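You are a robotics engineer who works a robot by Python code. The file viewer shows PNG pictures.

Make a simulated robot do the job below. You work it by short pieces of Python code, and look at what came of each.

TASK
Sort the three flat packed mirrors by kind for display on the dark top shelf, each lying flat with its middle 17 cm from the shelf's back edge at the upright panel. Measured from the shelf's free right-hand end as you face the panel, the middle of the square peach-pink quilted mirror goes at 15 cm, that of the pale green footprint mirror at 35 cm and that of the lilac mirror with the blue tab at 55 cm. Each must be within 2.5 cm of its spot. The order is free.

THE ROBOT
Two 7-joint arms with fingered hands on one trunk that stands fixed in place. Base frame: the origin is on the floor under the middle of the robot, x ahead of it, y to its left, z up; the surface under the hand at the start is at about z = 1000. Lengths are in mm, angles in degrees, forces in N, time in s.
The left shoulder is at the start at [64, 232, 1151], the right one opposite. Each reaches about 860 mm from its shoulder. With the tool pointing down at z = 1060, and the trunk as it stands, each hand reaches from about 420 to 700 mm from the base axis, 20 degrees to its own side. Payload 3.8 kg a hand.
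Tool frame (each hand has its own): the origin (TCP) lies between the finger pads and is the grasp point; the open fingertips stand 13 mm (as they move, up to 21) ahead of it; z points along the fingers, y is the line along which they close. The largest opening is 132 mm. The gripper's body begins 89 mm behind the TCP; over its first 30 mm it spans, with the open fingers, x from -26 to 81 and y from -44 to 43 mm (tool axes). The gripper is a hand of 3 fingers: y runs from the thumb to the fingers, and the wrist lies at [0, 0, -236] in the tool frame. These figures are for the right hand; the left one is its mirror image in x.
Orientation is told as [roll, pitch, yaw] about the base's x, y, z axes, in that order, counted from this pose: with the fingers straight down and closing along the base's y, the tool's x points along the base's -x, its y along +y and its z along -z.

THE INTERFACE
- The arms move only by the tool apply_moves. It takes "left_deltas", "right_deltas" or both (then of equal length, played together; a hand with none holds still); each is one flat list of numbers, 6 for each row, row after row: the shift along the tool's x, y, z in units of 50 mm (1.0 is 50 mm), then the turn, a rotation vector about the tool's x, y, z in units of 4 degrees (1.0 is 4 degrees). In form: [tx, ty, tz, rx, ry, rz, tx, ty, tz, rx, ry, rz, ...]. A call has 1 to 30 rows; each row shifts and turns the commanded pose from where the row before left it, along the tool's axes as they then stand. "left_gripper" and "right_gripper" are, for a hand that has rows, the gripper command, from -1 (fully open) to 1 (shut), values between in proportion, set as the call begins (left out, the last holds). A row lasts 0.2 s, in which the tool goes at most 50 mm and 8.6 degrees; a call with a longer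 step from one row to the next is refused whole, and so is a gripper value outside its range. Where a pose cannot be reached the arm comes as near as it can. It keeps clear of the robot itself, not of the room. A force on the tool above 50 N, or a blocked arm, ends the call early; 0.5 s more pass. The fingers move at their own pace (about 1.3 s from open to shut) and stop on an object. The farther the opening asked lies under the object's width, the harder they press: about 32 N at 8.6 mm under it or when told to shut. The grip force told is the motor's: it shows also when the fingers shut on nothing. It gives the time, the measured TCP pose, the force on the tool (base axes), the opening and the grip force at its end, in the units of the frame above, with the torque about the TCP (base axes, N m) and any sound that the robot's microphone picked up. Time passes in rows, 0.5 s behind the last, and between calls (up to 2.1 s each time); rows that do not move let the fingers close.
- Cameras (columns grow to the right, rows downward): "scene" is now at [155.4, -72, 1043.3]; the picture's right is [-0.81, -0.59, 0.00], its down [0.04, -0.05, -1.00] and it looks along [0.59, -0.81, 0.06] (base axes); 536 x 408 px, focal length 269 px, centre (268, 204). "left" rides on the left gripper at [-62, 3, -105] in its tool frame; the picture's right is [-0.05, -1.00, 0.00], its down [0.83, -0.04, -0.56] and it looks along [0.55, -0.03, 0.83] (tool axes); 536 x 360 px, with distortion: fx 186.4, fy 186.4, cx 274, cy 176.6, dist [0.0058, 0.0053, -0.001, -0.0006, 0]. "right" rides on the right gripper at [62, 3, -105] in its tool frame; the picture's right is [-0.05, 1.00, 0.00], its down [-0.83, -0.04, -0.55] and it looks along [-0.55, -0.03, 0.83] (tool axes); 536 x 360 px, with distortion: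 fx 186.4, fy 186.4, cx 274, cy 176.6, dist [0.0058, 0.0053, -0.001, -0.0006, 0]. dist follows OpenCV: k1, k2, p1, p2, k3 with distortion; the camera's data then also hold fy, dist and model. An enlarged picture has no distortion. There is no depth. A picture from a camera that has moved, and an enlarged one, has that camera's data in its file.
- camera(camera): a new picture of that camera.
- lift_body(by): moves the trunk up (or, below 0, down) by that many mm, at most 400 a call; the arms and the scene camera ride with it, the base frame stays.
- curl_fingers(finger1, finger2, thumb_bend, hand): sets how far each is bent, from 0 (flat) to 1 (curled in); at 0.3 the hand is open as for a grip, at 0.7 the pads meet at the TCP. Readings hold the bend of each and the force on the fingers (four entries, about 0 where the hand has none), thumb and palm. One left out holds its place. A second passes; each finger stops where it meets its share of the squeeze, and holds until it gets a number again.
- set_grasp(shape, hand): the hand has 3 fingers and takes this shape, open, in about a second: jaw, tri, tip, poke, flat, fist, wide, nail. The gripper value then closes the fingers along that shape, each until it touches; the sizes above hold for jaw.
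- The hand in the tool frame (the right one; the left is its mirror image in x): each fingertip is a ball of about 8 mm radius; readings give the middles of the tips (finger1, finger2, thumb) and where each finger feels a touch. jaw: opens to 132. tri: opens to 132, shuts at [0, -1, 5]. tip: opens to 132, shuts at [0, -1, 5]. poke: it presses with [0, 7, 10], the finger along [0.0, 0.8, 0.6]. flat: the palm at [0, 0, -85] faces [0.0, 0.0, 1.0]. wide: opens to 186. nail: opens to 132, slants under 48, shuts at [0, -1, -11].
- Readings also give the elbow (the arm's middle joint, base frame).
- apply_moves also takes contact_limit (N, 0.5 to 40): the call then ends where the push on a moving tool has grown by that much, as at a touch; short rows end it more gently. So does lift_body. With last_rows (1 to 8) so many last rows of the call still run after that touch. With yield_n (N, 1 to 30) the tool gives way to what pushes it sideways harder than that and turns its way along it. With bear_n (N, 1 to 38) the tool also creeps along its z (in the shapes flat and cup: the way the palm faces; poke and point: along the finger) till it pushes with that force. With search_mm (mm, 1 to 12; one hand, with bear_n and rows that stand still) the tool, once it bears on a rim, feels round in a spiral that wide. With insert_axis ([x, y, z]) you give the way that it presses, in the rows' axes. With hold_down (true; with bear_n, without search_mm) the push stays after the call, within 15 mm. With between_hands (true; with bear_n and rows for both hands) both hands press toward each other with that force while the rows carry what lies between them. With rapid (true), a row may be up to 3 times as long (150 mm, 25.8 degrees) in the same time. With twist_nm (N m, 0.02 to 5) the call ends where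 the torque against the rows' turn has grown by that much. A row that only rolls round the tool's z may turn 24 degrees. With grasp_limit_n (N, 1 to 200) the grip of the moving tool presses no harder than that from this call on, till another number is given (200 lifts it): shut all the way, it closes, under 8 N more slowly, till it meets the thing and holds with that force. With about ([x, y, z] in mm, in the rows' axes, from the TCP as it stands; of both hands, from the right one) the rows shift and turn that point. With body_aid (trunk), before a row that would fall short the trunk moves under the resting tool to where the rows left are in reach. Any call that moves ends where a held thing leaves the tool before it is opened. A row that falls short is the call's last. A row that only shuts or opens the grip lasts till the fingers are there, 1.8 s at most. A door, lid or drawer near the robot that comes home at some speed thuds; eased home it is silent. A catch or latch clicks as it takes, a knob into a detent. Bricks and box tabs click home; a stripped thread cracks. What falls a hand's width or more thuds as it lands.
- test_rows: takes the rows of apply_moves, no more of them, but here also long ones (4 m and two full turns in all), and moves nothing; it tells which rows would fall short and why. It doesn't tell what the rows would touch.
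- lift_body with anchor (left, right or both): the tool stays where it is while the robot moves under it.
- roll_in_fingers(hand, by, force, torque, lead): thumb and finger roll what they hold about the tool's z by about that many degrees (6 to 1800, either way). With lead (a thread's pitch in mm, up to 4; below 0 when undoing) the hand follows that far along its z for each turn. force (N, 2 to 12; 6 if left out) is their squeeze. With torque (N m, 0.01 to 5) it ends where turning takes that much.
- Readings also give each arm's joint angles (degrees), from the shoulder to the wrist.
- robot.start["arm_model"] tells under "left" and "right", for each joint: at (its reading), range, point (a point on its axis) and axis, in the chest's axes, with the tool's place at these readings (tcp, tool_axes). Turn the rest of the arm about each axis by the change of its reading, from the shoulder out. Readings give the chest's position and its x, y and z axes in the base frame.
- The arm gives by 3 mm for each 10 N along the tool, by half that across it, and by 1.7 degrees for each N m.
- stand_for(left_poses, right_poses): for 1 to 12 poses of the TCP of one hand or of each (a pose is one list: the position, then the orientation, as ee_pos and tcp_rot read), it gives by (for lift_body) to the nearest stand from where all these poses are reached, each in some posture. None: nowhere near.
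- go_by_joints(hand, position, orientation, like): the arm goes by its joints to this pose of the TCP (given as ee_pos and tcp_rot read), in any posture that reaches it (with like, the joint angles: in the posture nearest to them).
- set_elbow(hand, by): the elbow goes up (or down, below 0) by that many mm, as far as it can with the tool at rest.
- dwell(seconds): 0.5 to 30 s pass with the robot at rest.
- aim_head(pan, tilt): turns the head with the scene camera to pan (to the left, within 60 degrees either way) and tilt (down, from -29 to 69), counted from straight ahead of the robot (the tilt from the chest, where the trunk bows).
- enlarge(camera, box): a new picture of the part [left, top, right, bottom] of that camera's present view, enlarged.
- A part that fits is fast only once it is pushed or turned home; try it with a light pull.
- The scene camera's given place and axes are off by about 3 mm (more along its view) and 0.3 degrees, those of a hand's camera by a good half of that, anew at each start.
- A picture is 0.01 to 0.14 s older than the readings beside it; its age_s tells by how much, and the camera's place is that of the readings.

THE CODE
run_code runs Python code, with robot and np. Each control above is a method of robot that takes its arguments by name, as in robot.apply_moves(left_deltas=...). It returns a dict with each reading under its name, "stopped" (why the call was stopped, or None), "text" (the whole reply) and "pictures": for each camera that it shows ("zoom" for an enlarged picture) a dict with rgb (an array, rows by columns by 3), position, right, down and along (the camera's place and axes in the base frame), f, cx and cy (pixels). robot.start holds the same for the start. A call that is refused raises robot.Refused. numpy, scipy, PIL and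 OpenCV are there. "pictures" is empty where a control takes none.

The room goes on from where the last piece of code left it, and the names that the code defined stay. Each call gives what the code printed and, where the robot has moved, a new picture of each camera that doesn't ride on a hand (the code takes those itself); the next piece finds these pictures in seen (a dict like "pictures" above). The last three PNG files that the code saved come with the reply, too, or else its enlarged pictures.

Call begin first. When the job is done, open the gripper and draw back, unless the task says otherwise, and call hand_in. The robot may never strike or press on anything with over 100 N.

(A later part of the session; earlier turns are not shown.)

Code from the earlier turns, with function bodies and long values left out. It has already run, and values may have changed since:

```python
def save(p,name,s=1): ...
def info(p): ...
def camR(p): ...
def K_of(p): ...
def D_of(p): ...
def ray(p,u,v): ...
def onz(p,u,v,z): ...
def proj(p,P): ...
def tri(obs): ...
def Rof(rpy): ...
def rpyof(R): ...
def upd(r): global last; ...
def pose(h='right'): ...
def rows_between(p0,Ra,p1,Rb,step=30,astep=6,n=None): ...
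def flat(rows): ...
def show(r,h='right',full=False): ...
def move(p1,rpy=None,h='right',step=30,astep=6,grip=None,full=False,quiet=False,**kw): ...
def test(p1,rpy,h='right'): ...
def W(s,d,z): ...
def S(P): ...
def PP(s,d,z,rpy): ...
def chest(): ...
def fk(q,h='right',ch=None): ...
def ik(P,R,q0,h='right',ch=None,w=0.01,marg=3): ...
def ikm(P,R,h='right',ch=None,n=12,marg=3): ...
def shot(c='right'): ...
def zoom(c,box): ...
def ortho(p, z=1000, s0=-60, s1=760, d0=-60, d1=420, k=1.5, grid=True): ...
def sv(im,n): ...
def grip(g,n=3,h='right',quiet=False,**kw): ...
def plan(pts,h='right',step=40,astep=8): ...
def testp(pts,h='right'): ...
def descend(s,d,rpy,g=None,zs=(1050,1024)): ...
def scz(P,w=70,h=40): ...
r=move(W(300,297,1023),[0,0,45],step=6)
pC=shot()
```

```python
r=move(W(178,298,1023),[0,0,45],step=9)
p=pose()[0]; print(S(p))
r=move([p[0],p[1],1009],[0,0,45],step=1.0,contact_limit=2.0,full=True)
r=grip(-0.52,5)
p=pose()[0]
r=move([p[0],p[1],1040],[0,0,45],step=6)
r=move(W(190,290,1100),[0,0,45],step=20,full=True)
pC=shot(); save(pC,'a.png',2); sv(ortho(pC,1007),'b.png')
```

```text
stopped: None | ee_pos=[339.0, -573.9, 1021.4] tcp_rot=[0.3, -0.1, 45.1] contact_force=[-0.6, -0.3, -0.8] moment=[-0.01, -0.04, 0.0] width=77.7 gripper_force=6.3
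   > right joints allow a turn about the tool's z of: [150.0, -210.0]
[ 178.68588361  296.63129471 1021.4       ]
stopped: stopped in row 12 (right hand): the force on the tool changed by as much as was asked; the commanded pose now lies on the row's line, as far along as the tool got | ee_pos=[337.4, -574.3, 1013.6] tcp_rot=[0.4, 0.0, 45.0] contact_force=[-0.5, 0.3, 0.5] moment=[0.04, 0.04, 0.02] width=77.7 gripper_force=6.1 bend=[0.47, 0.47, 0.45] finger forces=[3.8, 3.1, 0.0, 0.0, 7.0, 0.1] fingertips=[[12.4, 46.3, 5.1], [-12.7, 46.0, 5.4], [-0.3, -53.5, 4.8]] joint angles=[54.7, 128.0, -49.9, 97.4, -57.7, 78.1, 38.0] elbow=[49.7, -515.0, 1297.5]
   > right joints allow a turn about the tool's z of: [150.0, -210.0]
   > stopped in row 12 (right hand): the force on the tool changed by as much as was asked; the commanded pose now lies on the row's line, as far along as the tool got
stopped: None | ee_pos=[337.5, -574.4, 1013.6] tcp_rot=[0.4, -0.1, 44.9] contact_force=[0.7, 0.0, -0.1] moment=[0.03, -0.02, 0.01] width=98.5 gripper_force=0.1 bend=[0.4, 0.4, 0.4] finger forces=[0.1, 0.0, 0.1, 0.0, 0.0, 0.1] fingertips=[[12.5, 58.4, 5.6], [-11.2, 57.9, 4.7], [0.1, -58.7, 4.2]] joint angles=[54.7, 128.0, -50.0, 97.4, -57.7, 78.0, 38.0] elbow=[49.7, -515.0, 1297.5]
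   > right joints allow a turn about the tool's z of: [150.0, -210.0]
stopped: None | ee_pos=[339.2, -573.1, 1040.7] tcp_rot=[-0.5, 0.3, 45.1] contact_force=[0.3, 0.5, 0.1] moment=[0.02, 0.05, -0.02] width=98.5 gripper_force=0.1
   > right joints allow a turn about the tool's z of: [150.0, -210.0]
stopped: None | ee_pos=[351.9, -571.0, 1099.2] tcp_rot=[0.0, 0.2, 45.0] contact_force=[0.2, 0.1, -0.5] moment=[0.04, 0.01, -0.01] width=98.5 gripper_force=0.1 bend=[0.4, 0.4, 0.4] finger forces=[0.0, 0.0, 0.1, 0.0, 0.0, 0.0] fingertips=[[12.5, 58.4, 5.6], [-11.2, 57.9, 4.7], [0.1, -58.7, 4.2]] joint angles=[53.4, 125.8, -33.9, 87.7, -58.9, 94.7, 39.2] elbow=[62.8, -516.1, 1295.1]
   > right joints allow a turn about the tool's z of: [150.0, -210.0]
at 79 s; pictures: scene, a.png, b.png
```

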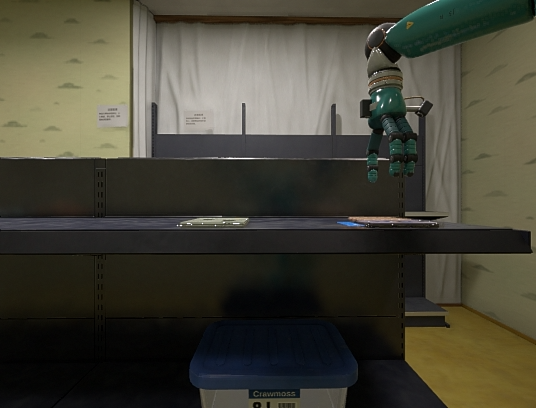

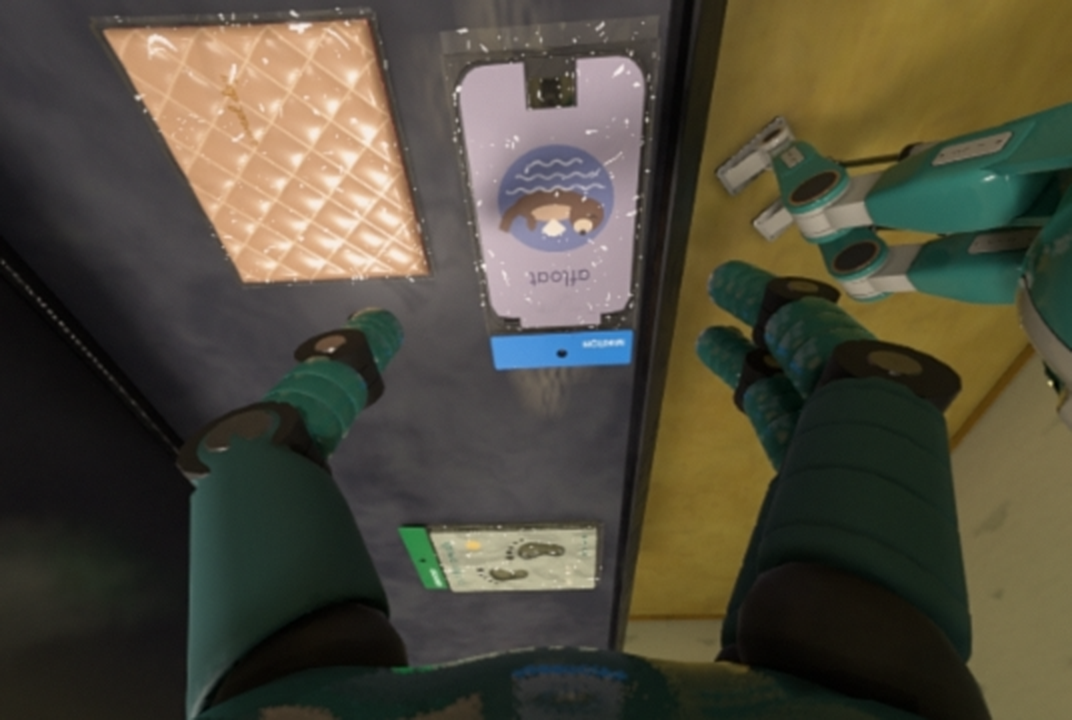

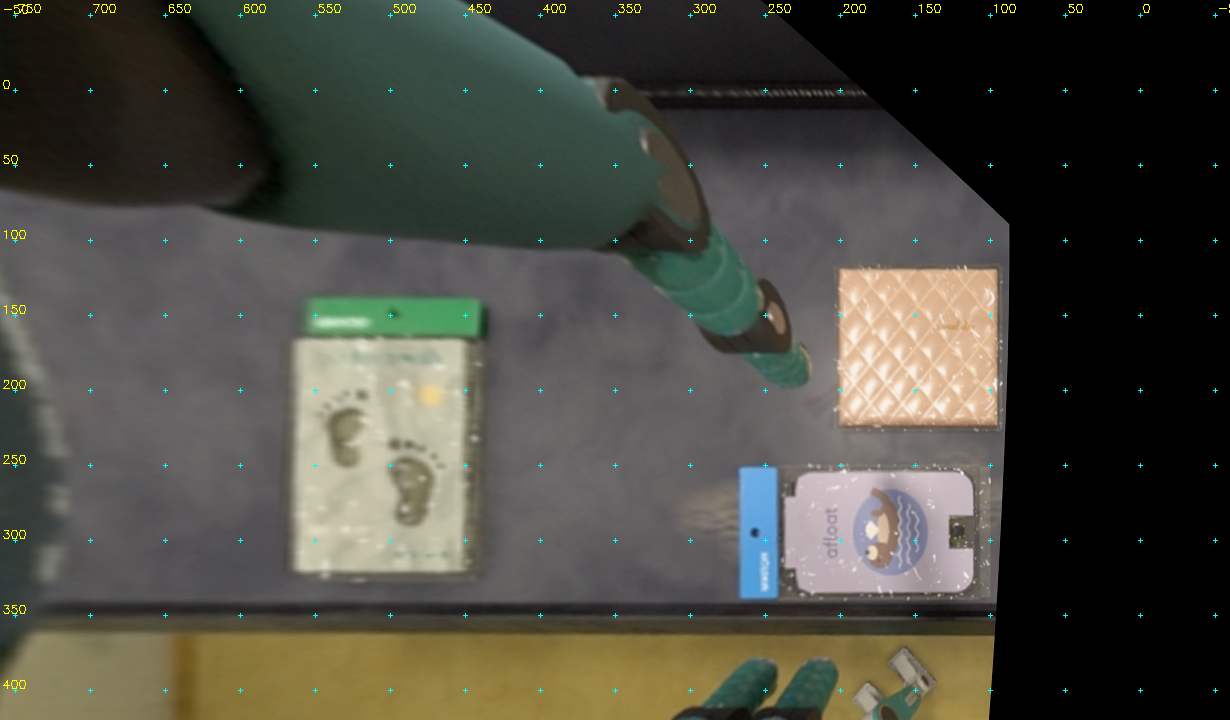

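```python
print(testp([(W(420,290,1070),[0,0,-45]),(W(508,245,1045),[0,0,-45]),(W(508,245,1008),[0,0,-45]),(W(508,245,1023),[0,0,-45]),(W(350,183,1023),[0,0,-45])]))
r=move(W(420,290,1070),[0,0,-45],step=25,astep=7,full=True,grip=-1)
print(testp([(W(508,245,1045),[0,0,-45]),(W(508,245,1008),[0,0,-45]),(W(508,245,1023),[0,0,-45]),(W(350,183,1023),[0,0,-45])]))
for d,t in [(200,0),(210,0),(220,0),(230,0),(200,-5),(190,-10),(180,-15),(180,-20)]:
    print(d,t,testp([(W(550,280,1023),[0,t,-45]),(W(550,d,1023),[0,t,-45]),(W(550,d,1011),[0,t,-45])]).split('\n')[0])
```

```text
every row is in reach
right fingertips at the last pose, as now bent (base frame): [[572.0, -484.0, 1018.0], [589.0, -501.0, 1018.0], [498.0, -576.0, 1019.0]]
stopped: None | ee_pos=[513.1, -408.6, 1070.6] tcp_rot=[0.0, 0.3, -45.5] contact_force=[0.5, -0.1, -0.7] moment=[-0.06, 0.02, -0.01] width=131.8 gripper_force=0.0 bend=[0.3, 0.3, 0.3] finger forces=[0.0, 0.0, 0.0, 0.0, 0.0, 0.1] fingertips=[[12.9, 74.8, 5.4], [-12.6, 73.7, 4.8], [-0.4, -74.4, 3.8]] joint angles=[96.0, 82.3, -54.5, 81.1, -82.5, 108.4, 159.2] elbow=[247.3, -495.5, 1211.3]
   > right joints allow a turn about the tool's z of: [10.0, -330.0]
every row is in reach
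right fingertips at the last pose, as now bent (base frame): [[586.0, -471.0, 1018.0], [603.0, -488.0, 1018.0], [490.0, -586.0, 1019.0]]
200 0 right hand would fall short: row 6 (row 6: the arm is stretched; short by 11.0 mm and 0.0 degrees; the last pose is in reach with the trunk moved by -50.0 mm; with body_aid the robot looks for a place from which the rows are in reach)
210 0 every row is in reach
220 0 every row is in reach
230 0 every row is in reach
200 -5 every row is in reach
190 -10 every row is in reach
180 -15 every row is in reach
180 -20 every row is in reach
at 82 s; pictures: scene
```

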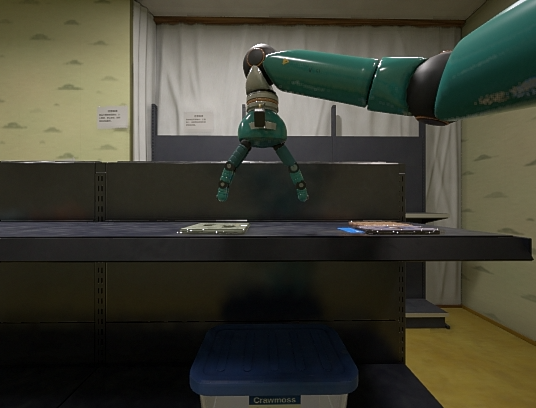

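```python
r=move(W(508,250,1048),[0,0,-45],step=15,full=True)
pC=shot(); save(pC,'a.png',2); sv(ortho(pC,1008,s0=350,s1=670,d0=100,d1=370,k=3.2),'b.png')
```

```text
stopped: None | ee_pos=[605.8, -372.7, 1047.5] tcp_rot=[-0.1, 0.0, -44.7] contact_force=[0.5, -0.5, -0.1] moment=[-0.01, 0.0, 0.02] width=131.8 gripper_force=0.0 bend=[0.3, 0.3, 0.3] finger forces=[0.1, 0.1, 0.0, 0.0, 0.1, 0.0] fingertips=[[12.9, 74.8, 5.4], [-12.6, 73.7, 4.8], [-0.4, -74.4, 3.8]] joint angles=[107.4, 65.6, -65.8, 56.7, -87.5, 105.1, 150.9] elbow=[321.3, -423.4, 1204.3]
   > right joints allow a turn about the tool's z of: [20.0, -320.0]
at 84 s; pictures: scene, a.png, b.png
```

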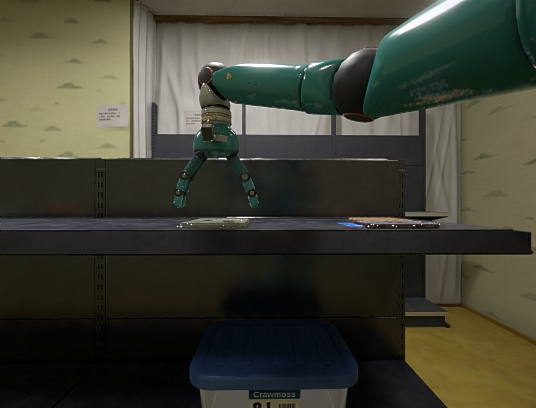

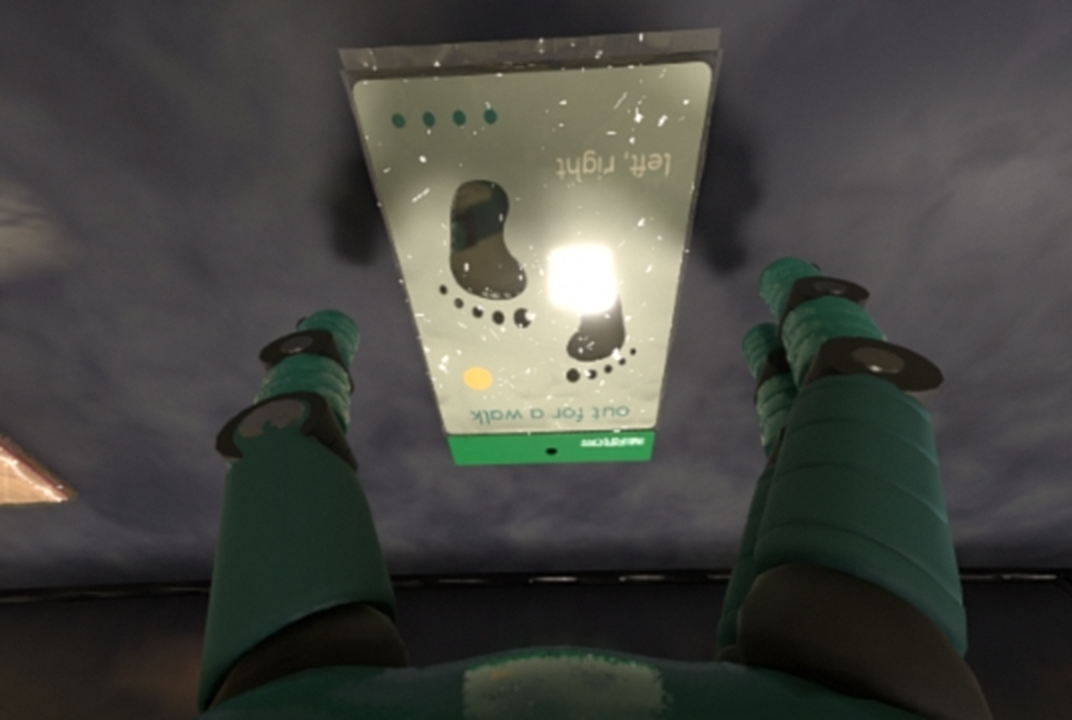

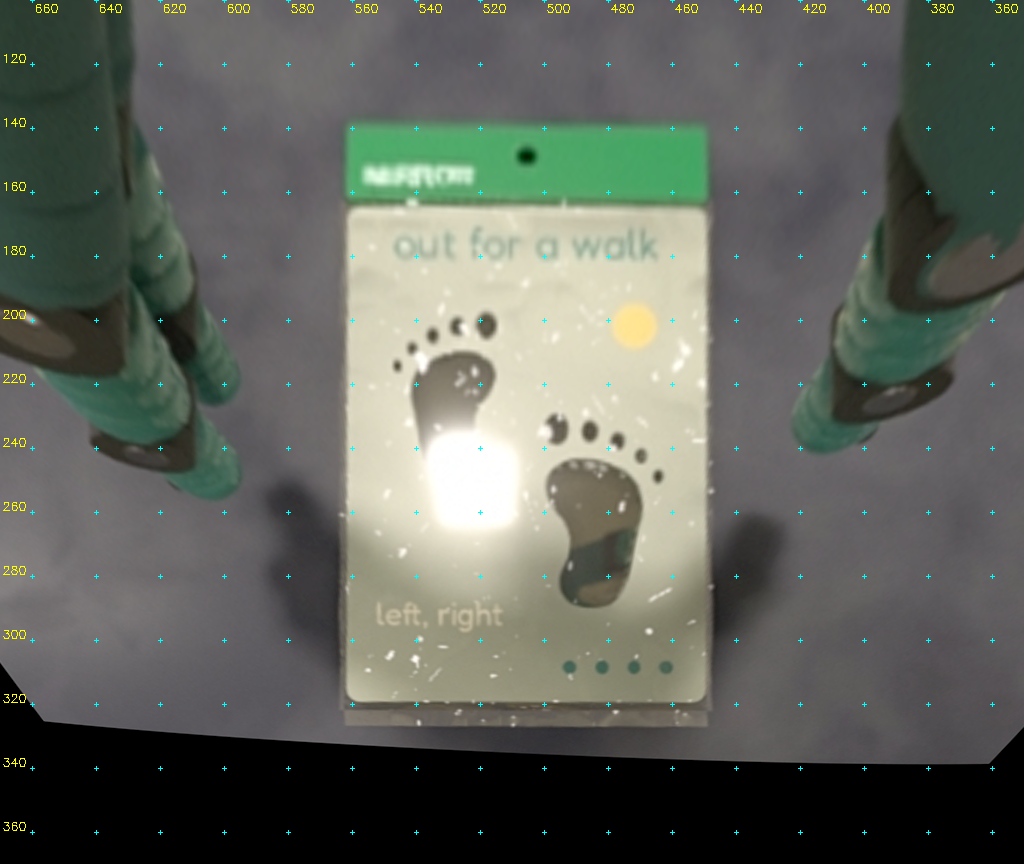

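```python
r=descend(506,241,[0,0,-45],zs=(1036,1024))
pC=shot(); save(pC,'a.png',2); save(scz(pose()[0]),'b.png',2)
```

```text
[ 506.14703397  241.4062551  1025.        ]
stopped: stopped in row 15 (right hand): the force on the tool changed by as much as was asked; the commanded pose now lies on the row's line, as far along as the tool got | ee_pos=[608.9, -380.5, 1012.8] tcp_rot=[0.0, -0.1, -45.2] contact_force=[0.8, -0.6, 1.6] moment=[0.01, -0.02, -0.03] width=131.8 gripper_force=0.0 bend=[0.3, 0.3, 0.3] finger forces=[0.3, 0.3, 0.1, 0.0, 0.5, 0.0] fingertips=[[12.9, 74.8, 5.4], [-12.6, 73.7, 4.8], [-0.4, -74.4, 3.8]] joint angles=[103.4, 66.2, -65.9, 58.0, -87.8, 101.1, 150.9] elbow=[318.2, -431.5, 1190.1]
   > right joints allow a turn about the tool's z of: [20.0, -320.0]
   > stopped in row 15 (right hand): the force on the tool changed by as much as was asked; the commanded pose now lies on the row's line, as far along as the tool got
[ 506.28845533  242.53762595 1012.8       ]
at 89 s; pictures: scene, a.png, b.png
```

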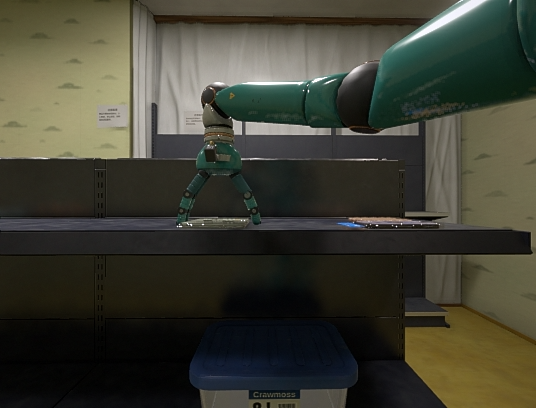

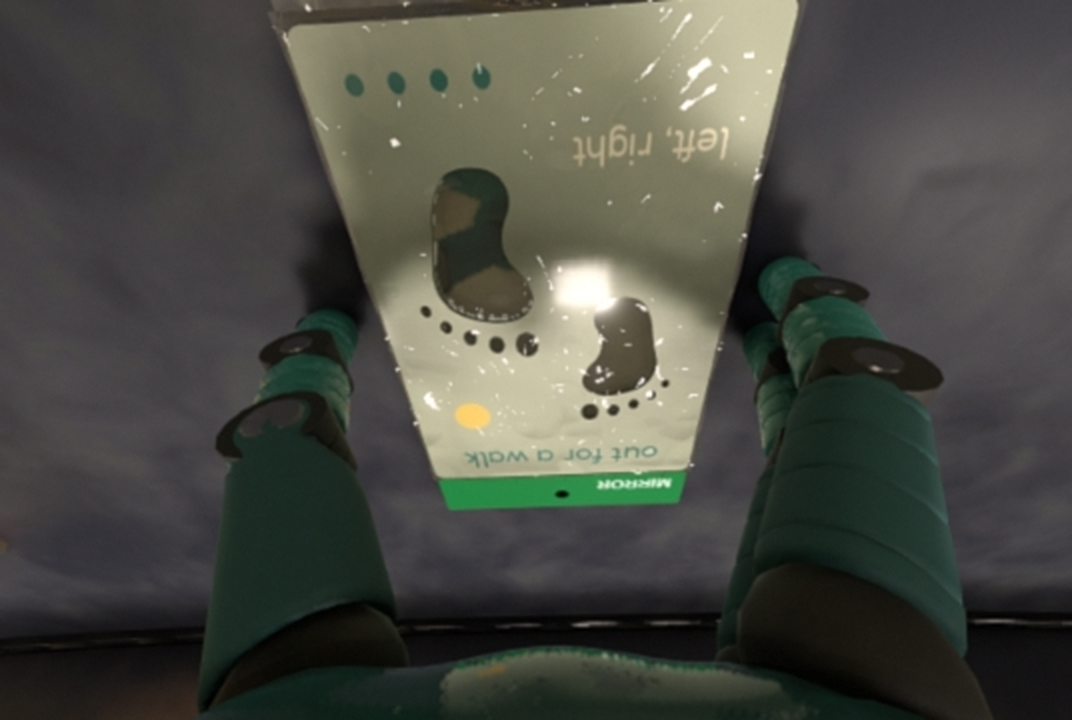

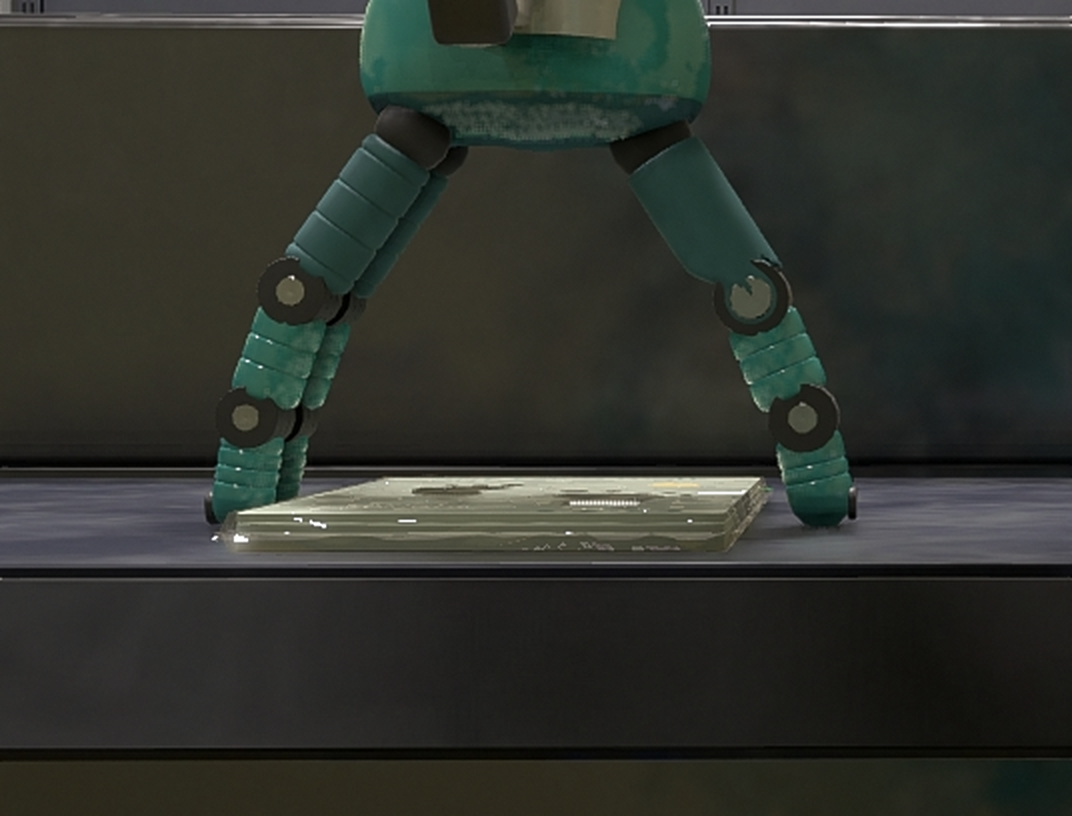

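```python
r=grip(1,6,grasp_limit_n=7)
r=upd(robot.dwell(seconds=1.0)); show(r,full=True)
if r['right_gripper_force']>5 and r['right_width']>100:
    r=move(pose()[0]+[0,0,9],None,step=2,full=True)
    r=upd(robot.dwell(seconds=1)); show(r)
pC=shot(); save(pC,'a.png',2); save(scz(pose()[0]),'b.png',2)
```

```text
stopped: None | ee_pos=[609.2, -382.1, 1012.7] tcp_rot=[0.1, -0.2, -45.2] contact_force=[1.5, -0.3, 2.9] moment=[0.1, -0.14, -0.01] width=107.6 gripper_force=6.8 bend=[0.38, 0.38, 0.37] finger forces=[4.8, 4.3, 0.0, 0.0, 6.7, 0.0] fingertips=[[11.9, 60.8, 5.4], [-12.2, 61.2, 5.1], [0.2, -64.7, 4.7]] joint angles=[103.4, 66.3, -65.9, 58.0, -87.8, 101.1, 150.9] elbow=[319.7, -432.5, 1190.2]
   > right joints allow a turn about the tool's z of: [20.0, -320.0]
stopped: None | ee_pos=[609.1, -382.1, 1012.6] tcp_rot=[0.1, -0.1, -45.2] contact_force=[0.0, 1.0, 2.4] moment=[0.07, -0.08, -0.02] width=106.7 gripper_force=6.9 bend=[0.38, 0.38, 0.37] finger forces=[4.5, 4.2, 0.0, 0.0, 6.7, 0.0] fingertips=[[11.9, 60.8, 5.4], [-12.2, 61.2, 5.1], [0.2, -64.7, 4.7]] joint angles=[103.4, 66.3, -65.9, 58.1, -87.8, 101.1, 151.0] elbow=[319.7, -432.5, 1190.2]
stopped: None | ee_pos=[608.8, -382.0, 1020.3] tcp_rot=[0.0, -0.1, -45.2] contact_force=[0.5, -0.5, -1.2] moment=[0.01, -0.01, 0.01] width=106.6 gripper_force=7.6 bend=[0.38, 0.38, 0.37] finger forces=[3.4, 3.3, 0.0, 0.0, 6.7, 0.0] fingertips=[[11.9, 60.8, 5.4], [-12.2, 61.2, 5.1], [0.2, -64.7, 4.7]] joint angles=[104.4, 66.0, -65.9, 57.2, -87.9, 102.1, 150.6] elbow=[319.6, -430.6, 1196.1]
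   > right joints allow a turn about the tool's z of: [20.0, -320.0]
stopped: None | ee_pos=[609.5, -381.4, 1020.9] tcp_rot=[0.0, -0.1, -45.2] contact_force=[1.2, -0.3, -0.6] moment=[-0.02, 0.01, 0.03] width=106.6 gripper_force=7.4
at 94 s; pictures: scene, a.png, b.png
```

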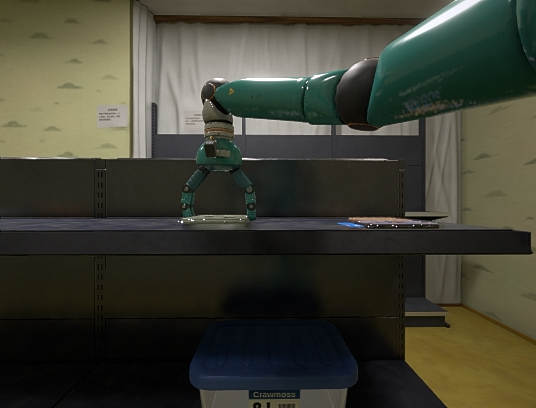

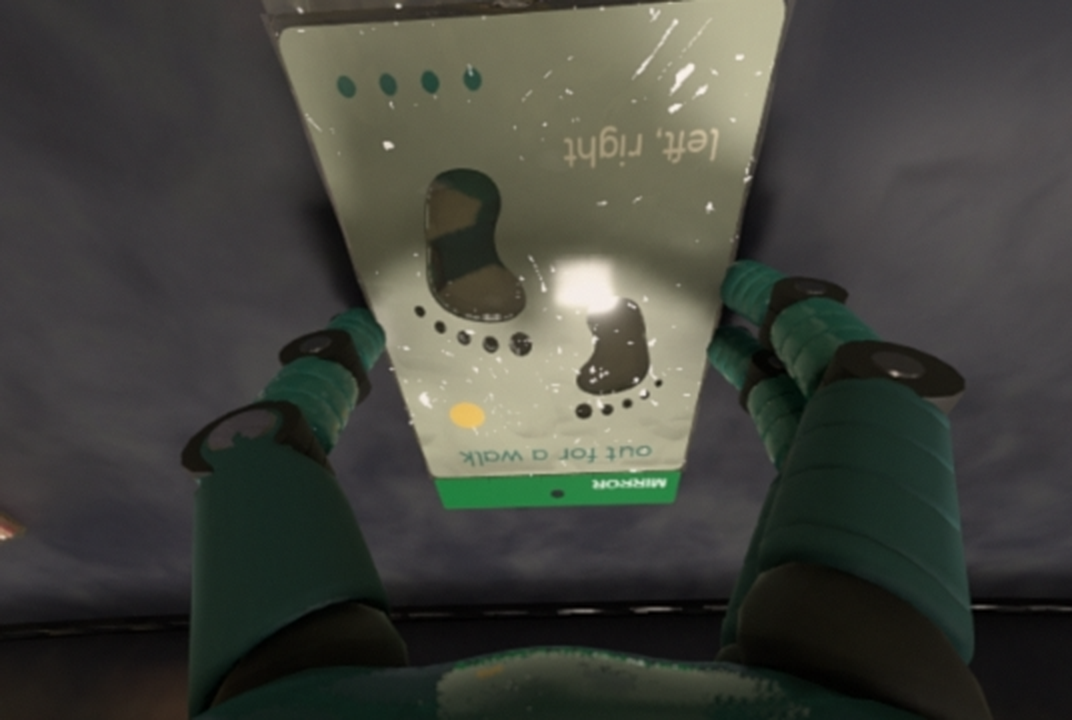

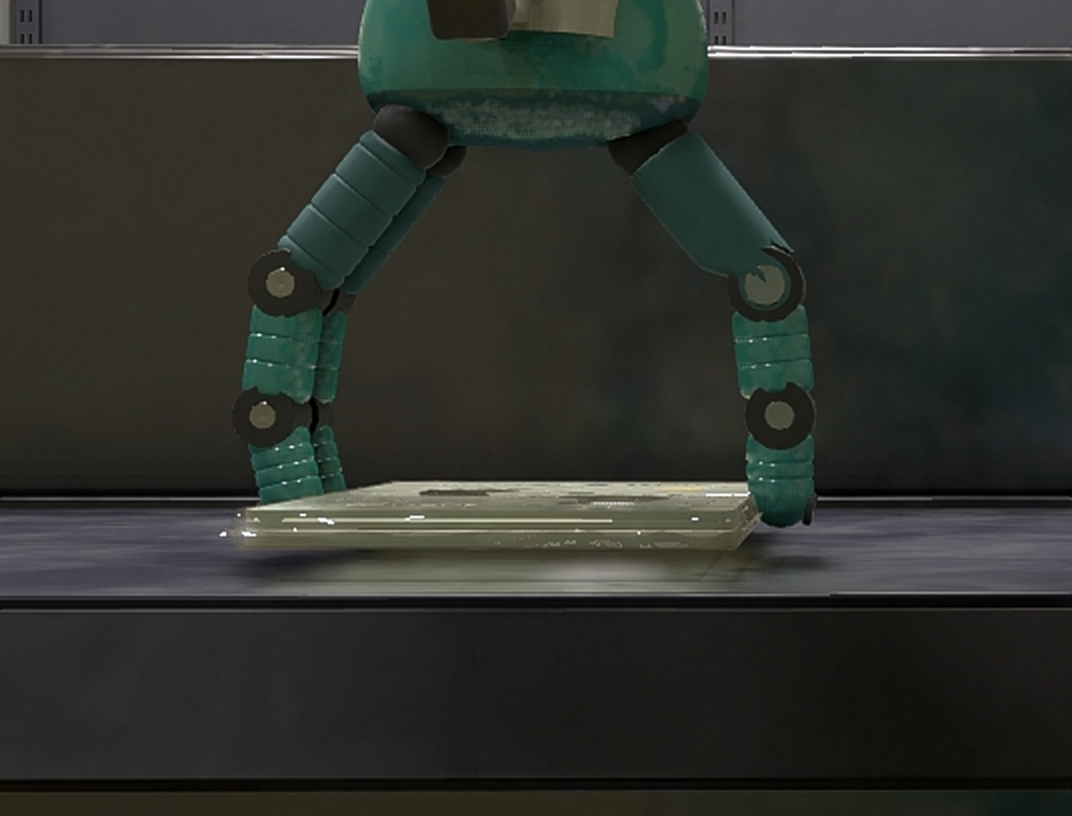

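```python
print(testp([(W(430,215,1022),[0,0,-45]),(W(351,176,1022),[0,0,-45]),(W(351,176,1010),[0,0,-45]),(W(351,176,1040),[0,0,-45]),(W(340,280,1090),[0,0,-45])]))
r=move(W(351,176,1022),[0,0,-45],step=8,full=True)
p=pose()[0]; print(S(p))
pC=shot(); save(pC,'a.png',2); save(scz(pose()[0]),'b.png',2)
```

```text
every row is in reach
right fingertips at the last pose, as now bent (base frame): [[499.0, -420.0, 1086.0], [516.0, -437.0, 1086.0], [418.0, -518.0, 1086.0]]
stopped: None | ee_pos=[546.9, -537.4, 1022.3] tcp_rot=[0.1, -0.1, -44.9] contact_force=[0.7, -1.0, -0.4] moment=[0.02, 0.04, 0.0] width=106.6 gripper_force=7.3 bend=[0.38, 0.38, 0.37] finger forces=[3.4, 3.2, 0.0, 0.0, 6.7, 0.1] fingertips=[[11.9, 60.8, 5.4], [-12.2, 61.2, 5.1], [0.2, -64.7, 4.7]] joint angles=[98.1, 81.2, -64.5, 54.2, -86.8, 101.6, 131.5] elbow=[259.3, -493.1, 1196.5]
   > right joints allow a turn about the tool's z of: [40.0, -300.0]
[ 351.50278093  175.43319241 1022.3       ]
at 99 s; pictures: scene, a.png, b.png
```

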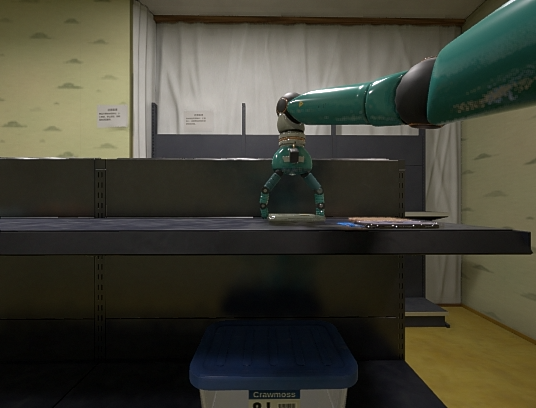

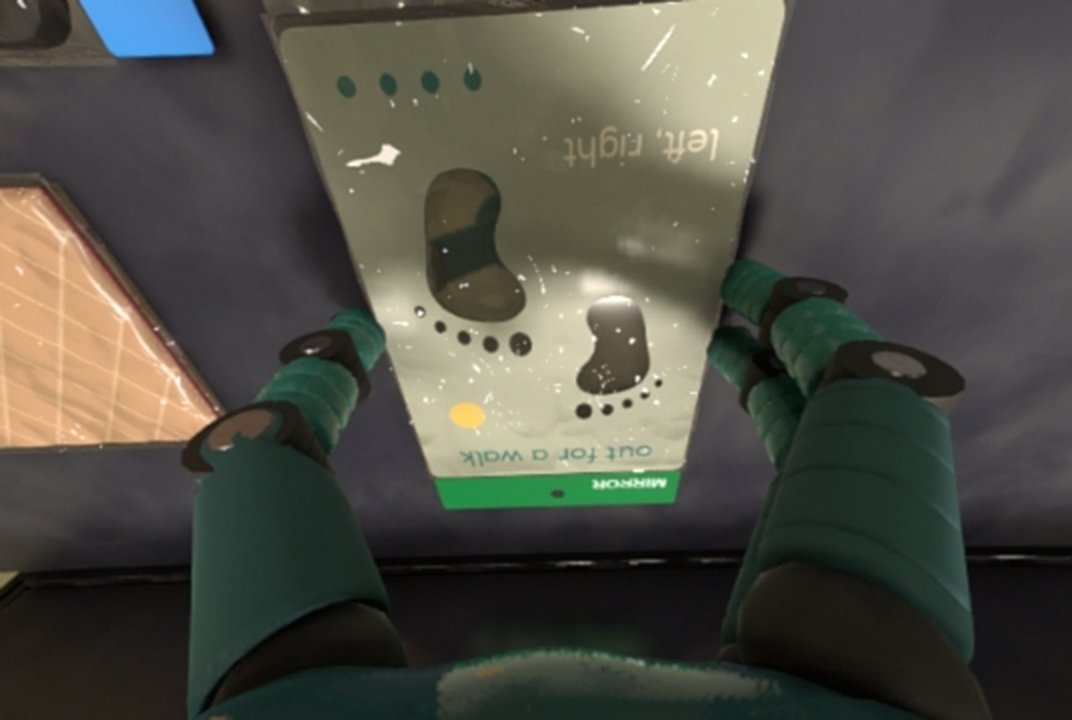

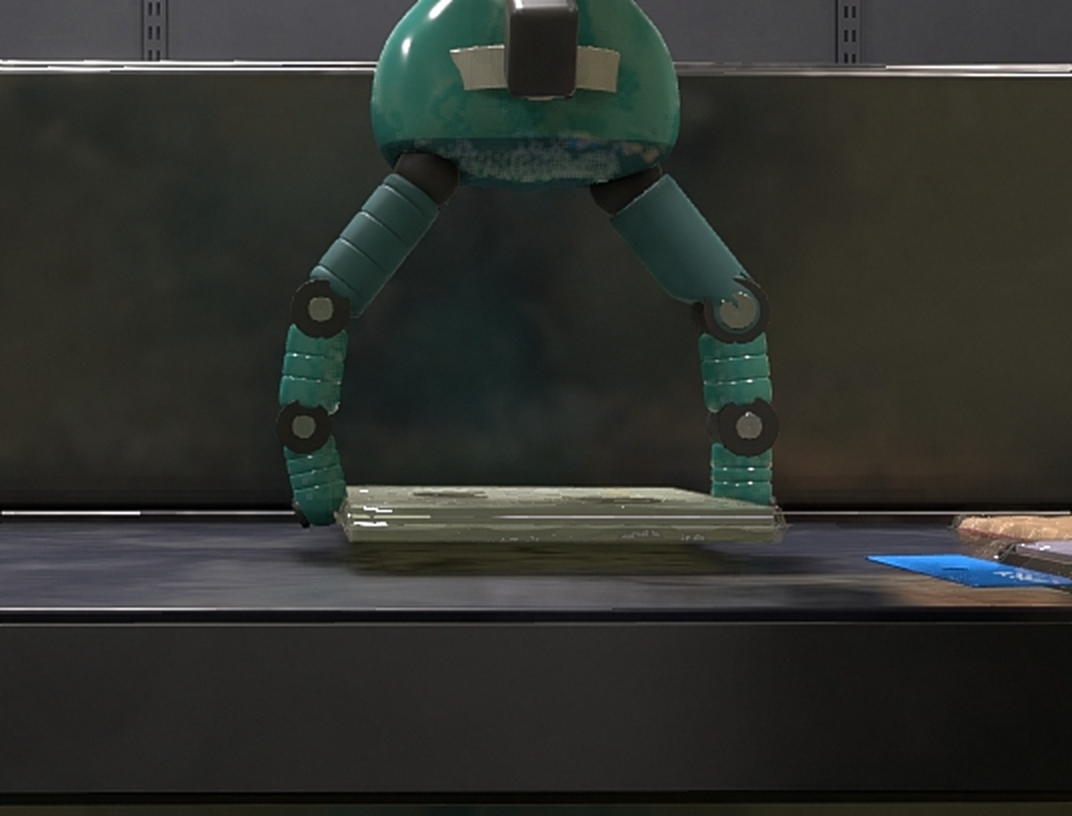

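```python
r=move([p[0],p[1],1009],[0,0,-45],step=1.0,contact_limit=2.0,full=True)
r=grip(-1,5)
p=pose()[0]
r=move([p[0],p[1],1040],[0,0,-45],step=6)
r=move(W(340,280,1090),[0,0,-45],step=20,full=True)
pG=shot(); save(pG,'a.png',2); sv(ortho(pG,1007),'b.png')
```

```text
stopped: stopped in row 11 (right hand): the force on the tool changed by as much as was asked; the commanded pose now lies on the row's line, as far along as the tool got | ee_pos=[546.4, -536.9, 1013.1] tcp_rot=[0.1, -0.1, -44.9] contact_force=[0.0, -0.4, 0.0] moment=[0.05, 0.0, 0.01] width=106.5 gripper_force=6.8 bend=[0.38, 0.38, 0.37] finger forces=[3.7, 3.8, 0.0, 0.1, 7.0, 0.1] fingertips=[[11.9, 60.8, 5.4], [-12.2, 61.2, 5.1], [0.2, -64.7, 4.7]] joint angles=[96.8, 81.6, -64.4, 55.4, -86.4, 100.5, 132.1] elbow=[256.8, -493.6, 1190.8]
   > right joints allow a turn about the tool's z of: [40.0, -300.0]
   > stopped in row 11 (right hand): the force on the tool changed by as much as was asked; the commanded pose now lies on the row's line, as far along as the tool got
stopped: None | ee_pos=[546.4, -536.9, 1013.1] tcp_rot=[0.1, -0.1, -44.9] contact_force=[-0.9, 0.5, -0.6] moment=[0.0, 0.02, -0.02] width=131.0 gripper_force=0.1 bend=[0.3, 0.3, 0.3] finger forces=[0.0, 0.1, 0.0, 0.0, 0.0, 0.1] fingertips=[[12.0, 73.5, 4.2], [-12.2, 73.8, 4.8], [0.0, -75.3, 3.9]] joint angles=[96.8, 81.5, -64.4, 55.4, -86.4, 100.5, 132.1] elbow=[256.8, -493.6, 1190.8]
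   > right joints allow a turn about the tool's z of: [40.0, -300.0]
stopped: None | ee_pos=[546.1, -538.0, 1038.8] tcp_rot=[0.1, -0.1, -44.9] contact_force=[0.3, 0.5, 0.4] moment=[-0.01, -0.02, -0.04] width=131.0 gripper_force=0.1
   > right joints allow a turn about the tool's z of: [40.0, -300.0]
stopped: None | ee_pos=[466.0, -470.5, 1091.5] tcp_rot=[0.0, 0.2, -45.4] contact_force=[-0.4, 0.7, 0.2] moment=[0.02, 0.02, 0.01] width=131.0 gripper_force=0.0 bend=[0.3, 0.3, 0.3] finger forces=[0.0, 0.0, 0.0, 0.0, 0.0, 0.1] fingertips=[[12.0, 73.5, 4.2], [-12.2, 73.8, 4.8], [0.0, -75.3, 3.9]] joint angles=[100.1, 95.1, -58.8, 84.0, -77.3, 108.9, 151.8] elbow=[188.5, -522.2, 1227.2]
   > right joints allow a turn about the tool's z of: [20.0, -320.0]
at 106 s; pictures: scene, a.png, b.png
```

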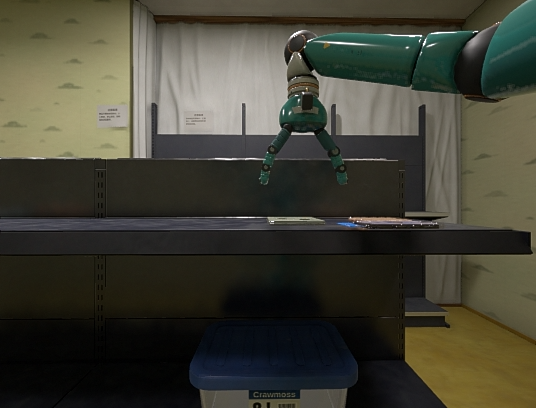

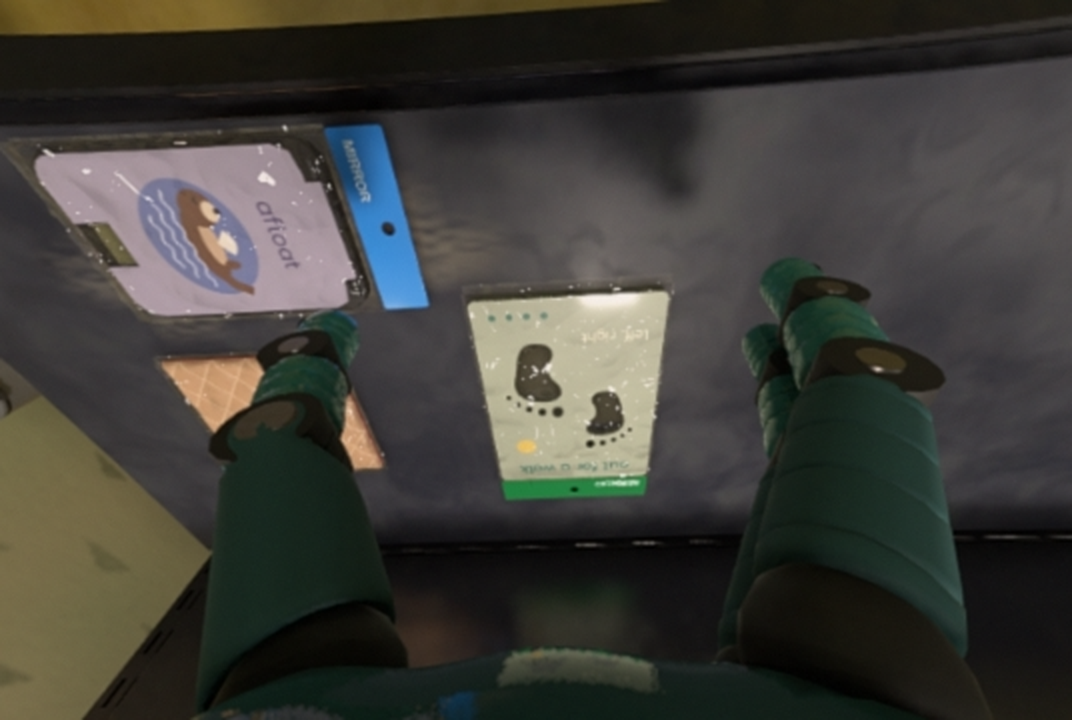

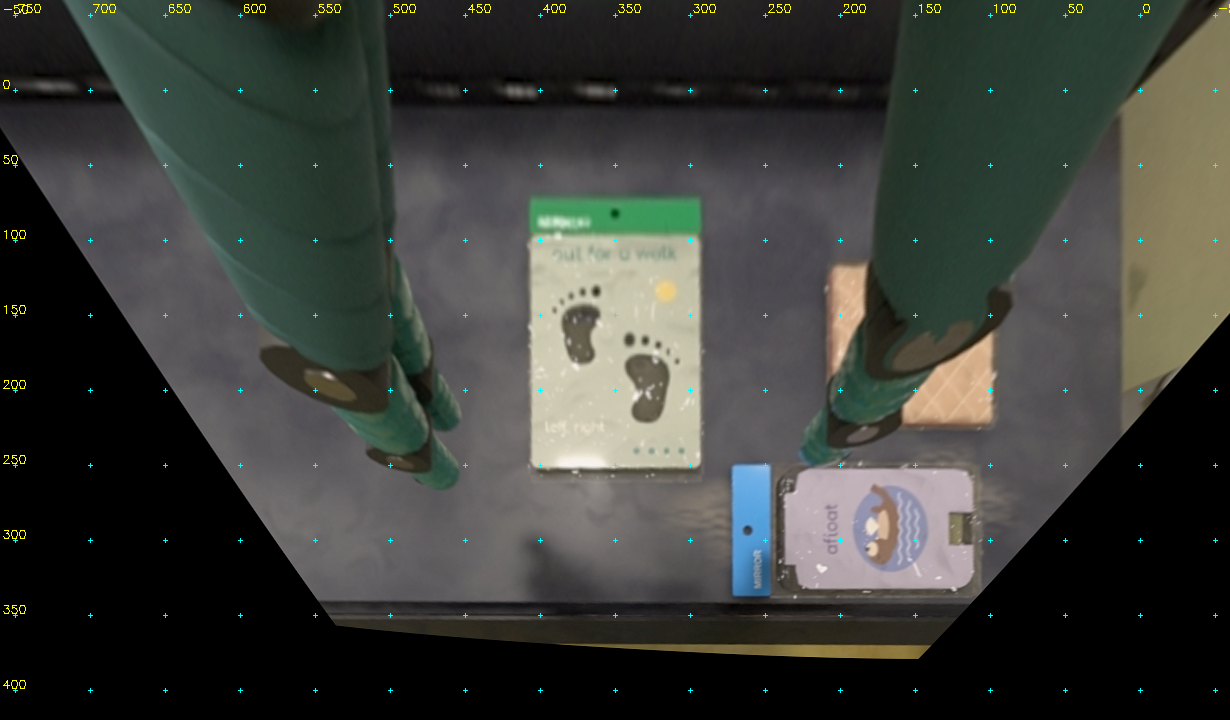

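```python
r=move(W(300,300,1090),[0,0,-20],step=20)
r=upd(robot.lift_body(by=-50,anchor='right')); show(r,full=True); print(r['chest position'],r['chest axes'],r['left_ee_pos'],r['left_elbow'])
for d,t in [(180,0),(185,0),(190,0),(195,0),(200,0),(190,-3),(185,-5)]:
    print(d,t,testp([(W(550,280,1023),[0,t,-45]),(W(550,d,1023),[0,t,-45]),(W(550,d,1011),[0,t,-45]),(W(550,d,1035),[0,t,-45])]).split('\n')[0])
print(testp([(W(158,296,1050),[0,0,45]),(W(158,296,1010),[0,0,45]),(W(158,305,1035),[0,0,45]),(W(500,305,1035),[0,0,45]),(W(540,280,1030),[0,0,-45]),(W(550,198,1022),[0,0,-45])]))
```

```text
stopped: None | ee_pos=[421.8, -486.5, 1091.3] tcp_rot=[0.1, -0.1, -19.6] contact_force=[-0.1, 0.3, -0.9] moment=[0.0, -0.01, 0.01] width=131.0 gripper_force=0.1
   > right joints allow a turn about the tool's z of: [40.0, -290.0]
stopped: None | ee_pos=[422.3, -486.6, 1091.5] tcp_rot=[0.0, 0.1, -19.7] contact_force=[-0.1, 0.0, -1.0] moment=[0.0, 0.01, -0.02] width=131.0 gripper_force=0.0 bend=[0.3, 0.3, 0.3] finger forces=[0.0, 0.1, 0.0, 0.0, 0.0, 0.0] fingertips=[[12.0, 73.5, 4.2], [-12.2, 73.8, 4.8], [0.0, -75.3, 3.9]] joint angles=[133.2, 106.1, -79.5, 89.5, -72.8, 115.2, 125.7] elbow=[154.7, -530.5, 1194.2]
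[38.9, -1.0, 1079.0] [[0.8969, 0.0, -0.4421], [0.0, 1.0, 0.0], [0.4421, 0.0, 0.8969]] [370.7, -28.4, 1163.2] [363.9, 235.4, 1259.6]
180 0 right hand would fall short: row 10, 12 (row 10: the arm is stretched; short by 22.0 mm and 0.0 degrees; no clear posture reaches the last pose from here; it does with the tool turned by [0.0, -30.0, 0.0] degrees about the base axes; with body_aid the robot looks for a place from which the rows are in reach)
185 0 right hand would fall short: row 10, 12 (row 10: the arm is stretched; short by 17.0 mm and 0.0 degrees; no clear posture reaches the last pose from here; it does with the tool turned by [0.0, -30.0, 0.0] degrees about the base axes; with body_aid the robot looks for a place from which the rows are in reach)
190 0 right hand would fall short: row 10 (row 10: the arm is stretched; short by 11.0 mm and 0.0 degrees; no clear posture reaches the last pose from here; it does with the tool turned by [0.0, -15.0, 0.0] degrees about the base axes; with body_aid the robot looks for a place from which the rows are in reach)
195 0 right hand would fall short: row 10, 12 (row 10: the arm is stretched; short by 7.0 mm and 0.0 degrees; no clear posture reaches the last pose from here; it does with the tool turned by [0.0, -15.0, 0.0] degrees about the base axes; with body_aid the robot looks for a place from which the rows are in reach)
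200 0 right hand would fall short: row 11 (row 11: the arm is stretched; short by 12.0 mm and 0.0 degrees; no clear posture reaches the last pose from here; it does with the tool turned by [0.0, -15.0, 0.0] degrees about the base axes; with body_aid the robot looks for a place from which the rows are in reach)
190 -3 right hand would fall short: row 12 (row 12: the arm is stretched; short by 6.0 mm and 0.0 degrees; no clear posture reaches the last pose from here; it does with the tool turned by [0.0, -15.0, 1.0] degrees about the base axes; with body_aid the robot looks for a place from which the rows are in reach)
185 -5 every row is in reach
right hand would fall short: row 7 (row 7: the arm is stretched; short by 4.0 mm and 0.0 degrees; no clear posture reaches the last pose from here; it does with the tool turned by [0.0, -15.0, 0.0] degrees about the base axes; with body_aid the robot looks for a place from which the rows are in reach)
right fingertips at the last pose, as now bent (base frame): [[715.0, -320.0, 1016.0], [732.0, -337.0, 1016.0], [618.0, -434.0, 1017.0]]
at 111 s; pictures: scene
```

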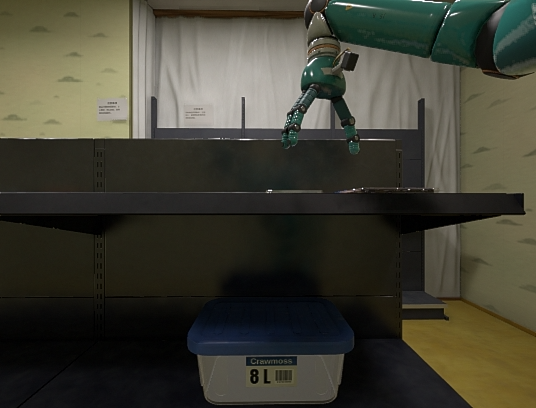

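```python
r=upd(robot.lift_body(by=50,anchor='right')); show(r,full=True); print(r['chest position'])
print(testp([(W(172,297,1070),[0,0,45]),(W(172,297,1010),[0,0,45]),(W(172,305,1035),[0,0,45]),(W(510,305,1035),[0,0,45]),(W(540,280,1030),[0,0,-45]),(W(553,228,1022),[0,0,-45])]))
r=move(W(172,297,1070),[0,0,45],step=25,astep=7,grip=-0.5,full=True)
pC=shot(); save(pC,'a.png',2); sv(ortho(pC,1007,s0=60,s1=380,d0=150,d1=400,k=3.2),'b.png')
```

```text
stopped: None | ee_pos=[423.4, -486.3, 1090.5] tcp_rot=[0.0, 0.2, -19.7] contact_force=[0.3, -0.3, -0.5] moment=[0.02, 0.0, 0.02] width=131.0 gripper_force=0.0 bend=[0.3, 0.3, 0.3] finger forces=[0.0, 0.1, 0.0, 0.0, 0.0, 0.0] fingertips=[[12.0, 73.5, 4.2], [-12.2, 73.8, 4.8], [0.0, -75.3, 3.9]] joint angles=[124.9, 105.0, -88.9, 92.5, -72.1, 103.7, 124.7] elbow=[139.3, -532.1, 1249.0]
[20.8, -0.5, 1130.4]
every row is in reach
right fingertips at the last pose, as now bent (base frame): [[695.0, -297.0, 1017.0], [712.0, -314.0, 1017.0], [598.0, -411.0, 1018.0]]
stopped: None | ee_pos=[333.2, -578.1, 1070.0] tcp_rot=[0.2, 0.3, 45.0] contact_force=[-0.8, -0.5, -0.9] moment=[-0.02, 0.0, 0.04] width=97.6 gripper_force=0.1 bend=[0.4, 0.4, 0.41] finger forces=[0.0, 0.1, 0.1, 0.1, 0.0, 0.0] fingertips=[[11.9, 57.7, 5.0], [-11.6, 57.3, 4.7], [-0.2, -58.7, 3.6]] joint angles=[127.3, 121.6, -94.7, 94.6, -76.8, 104.9, 44.7] elbow=[49.0, -548.9, 1224.2]
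   > right joints allow a turn about the tool's z of: [120.0, -210.0]
at 115 s; pictures: scene, a.png, b.png
```

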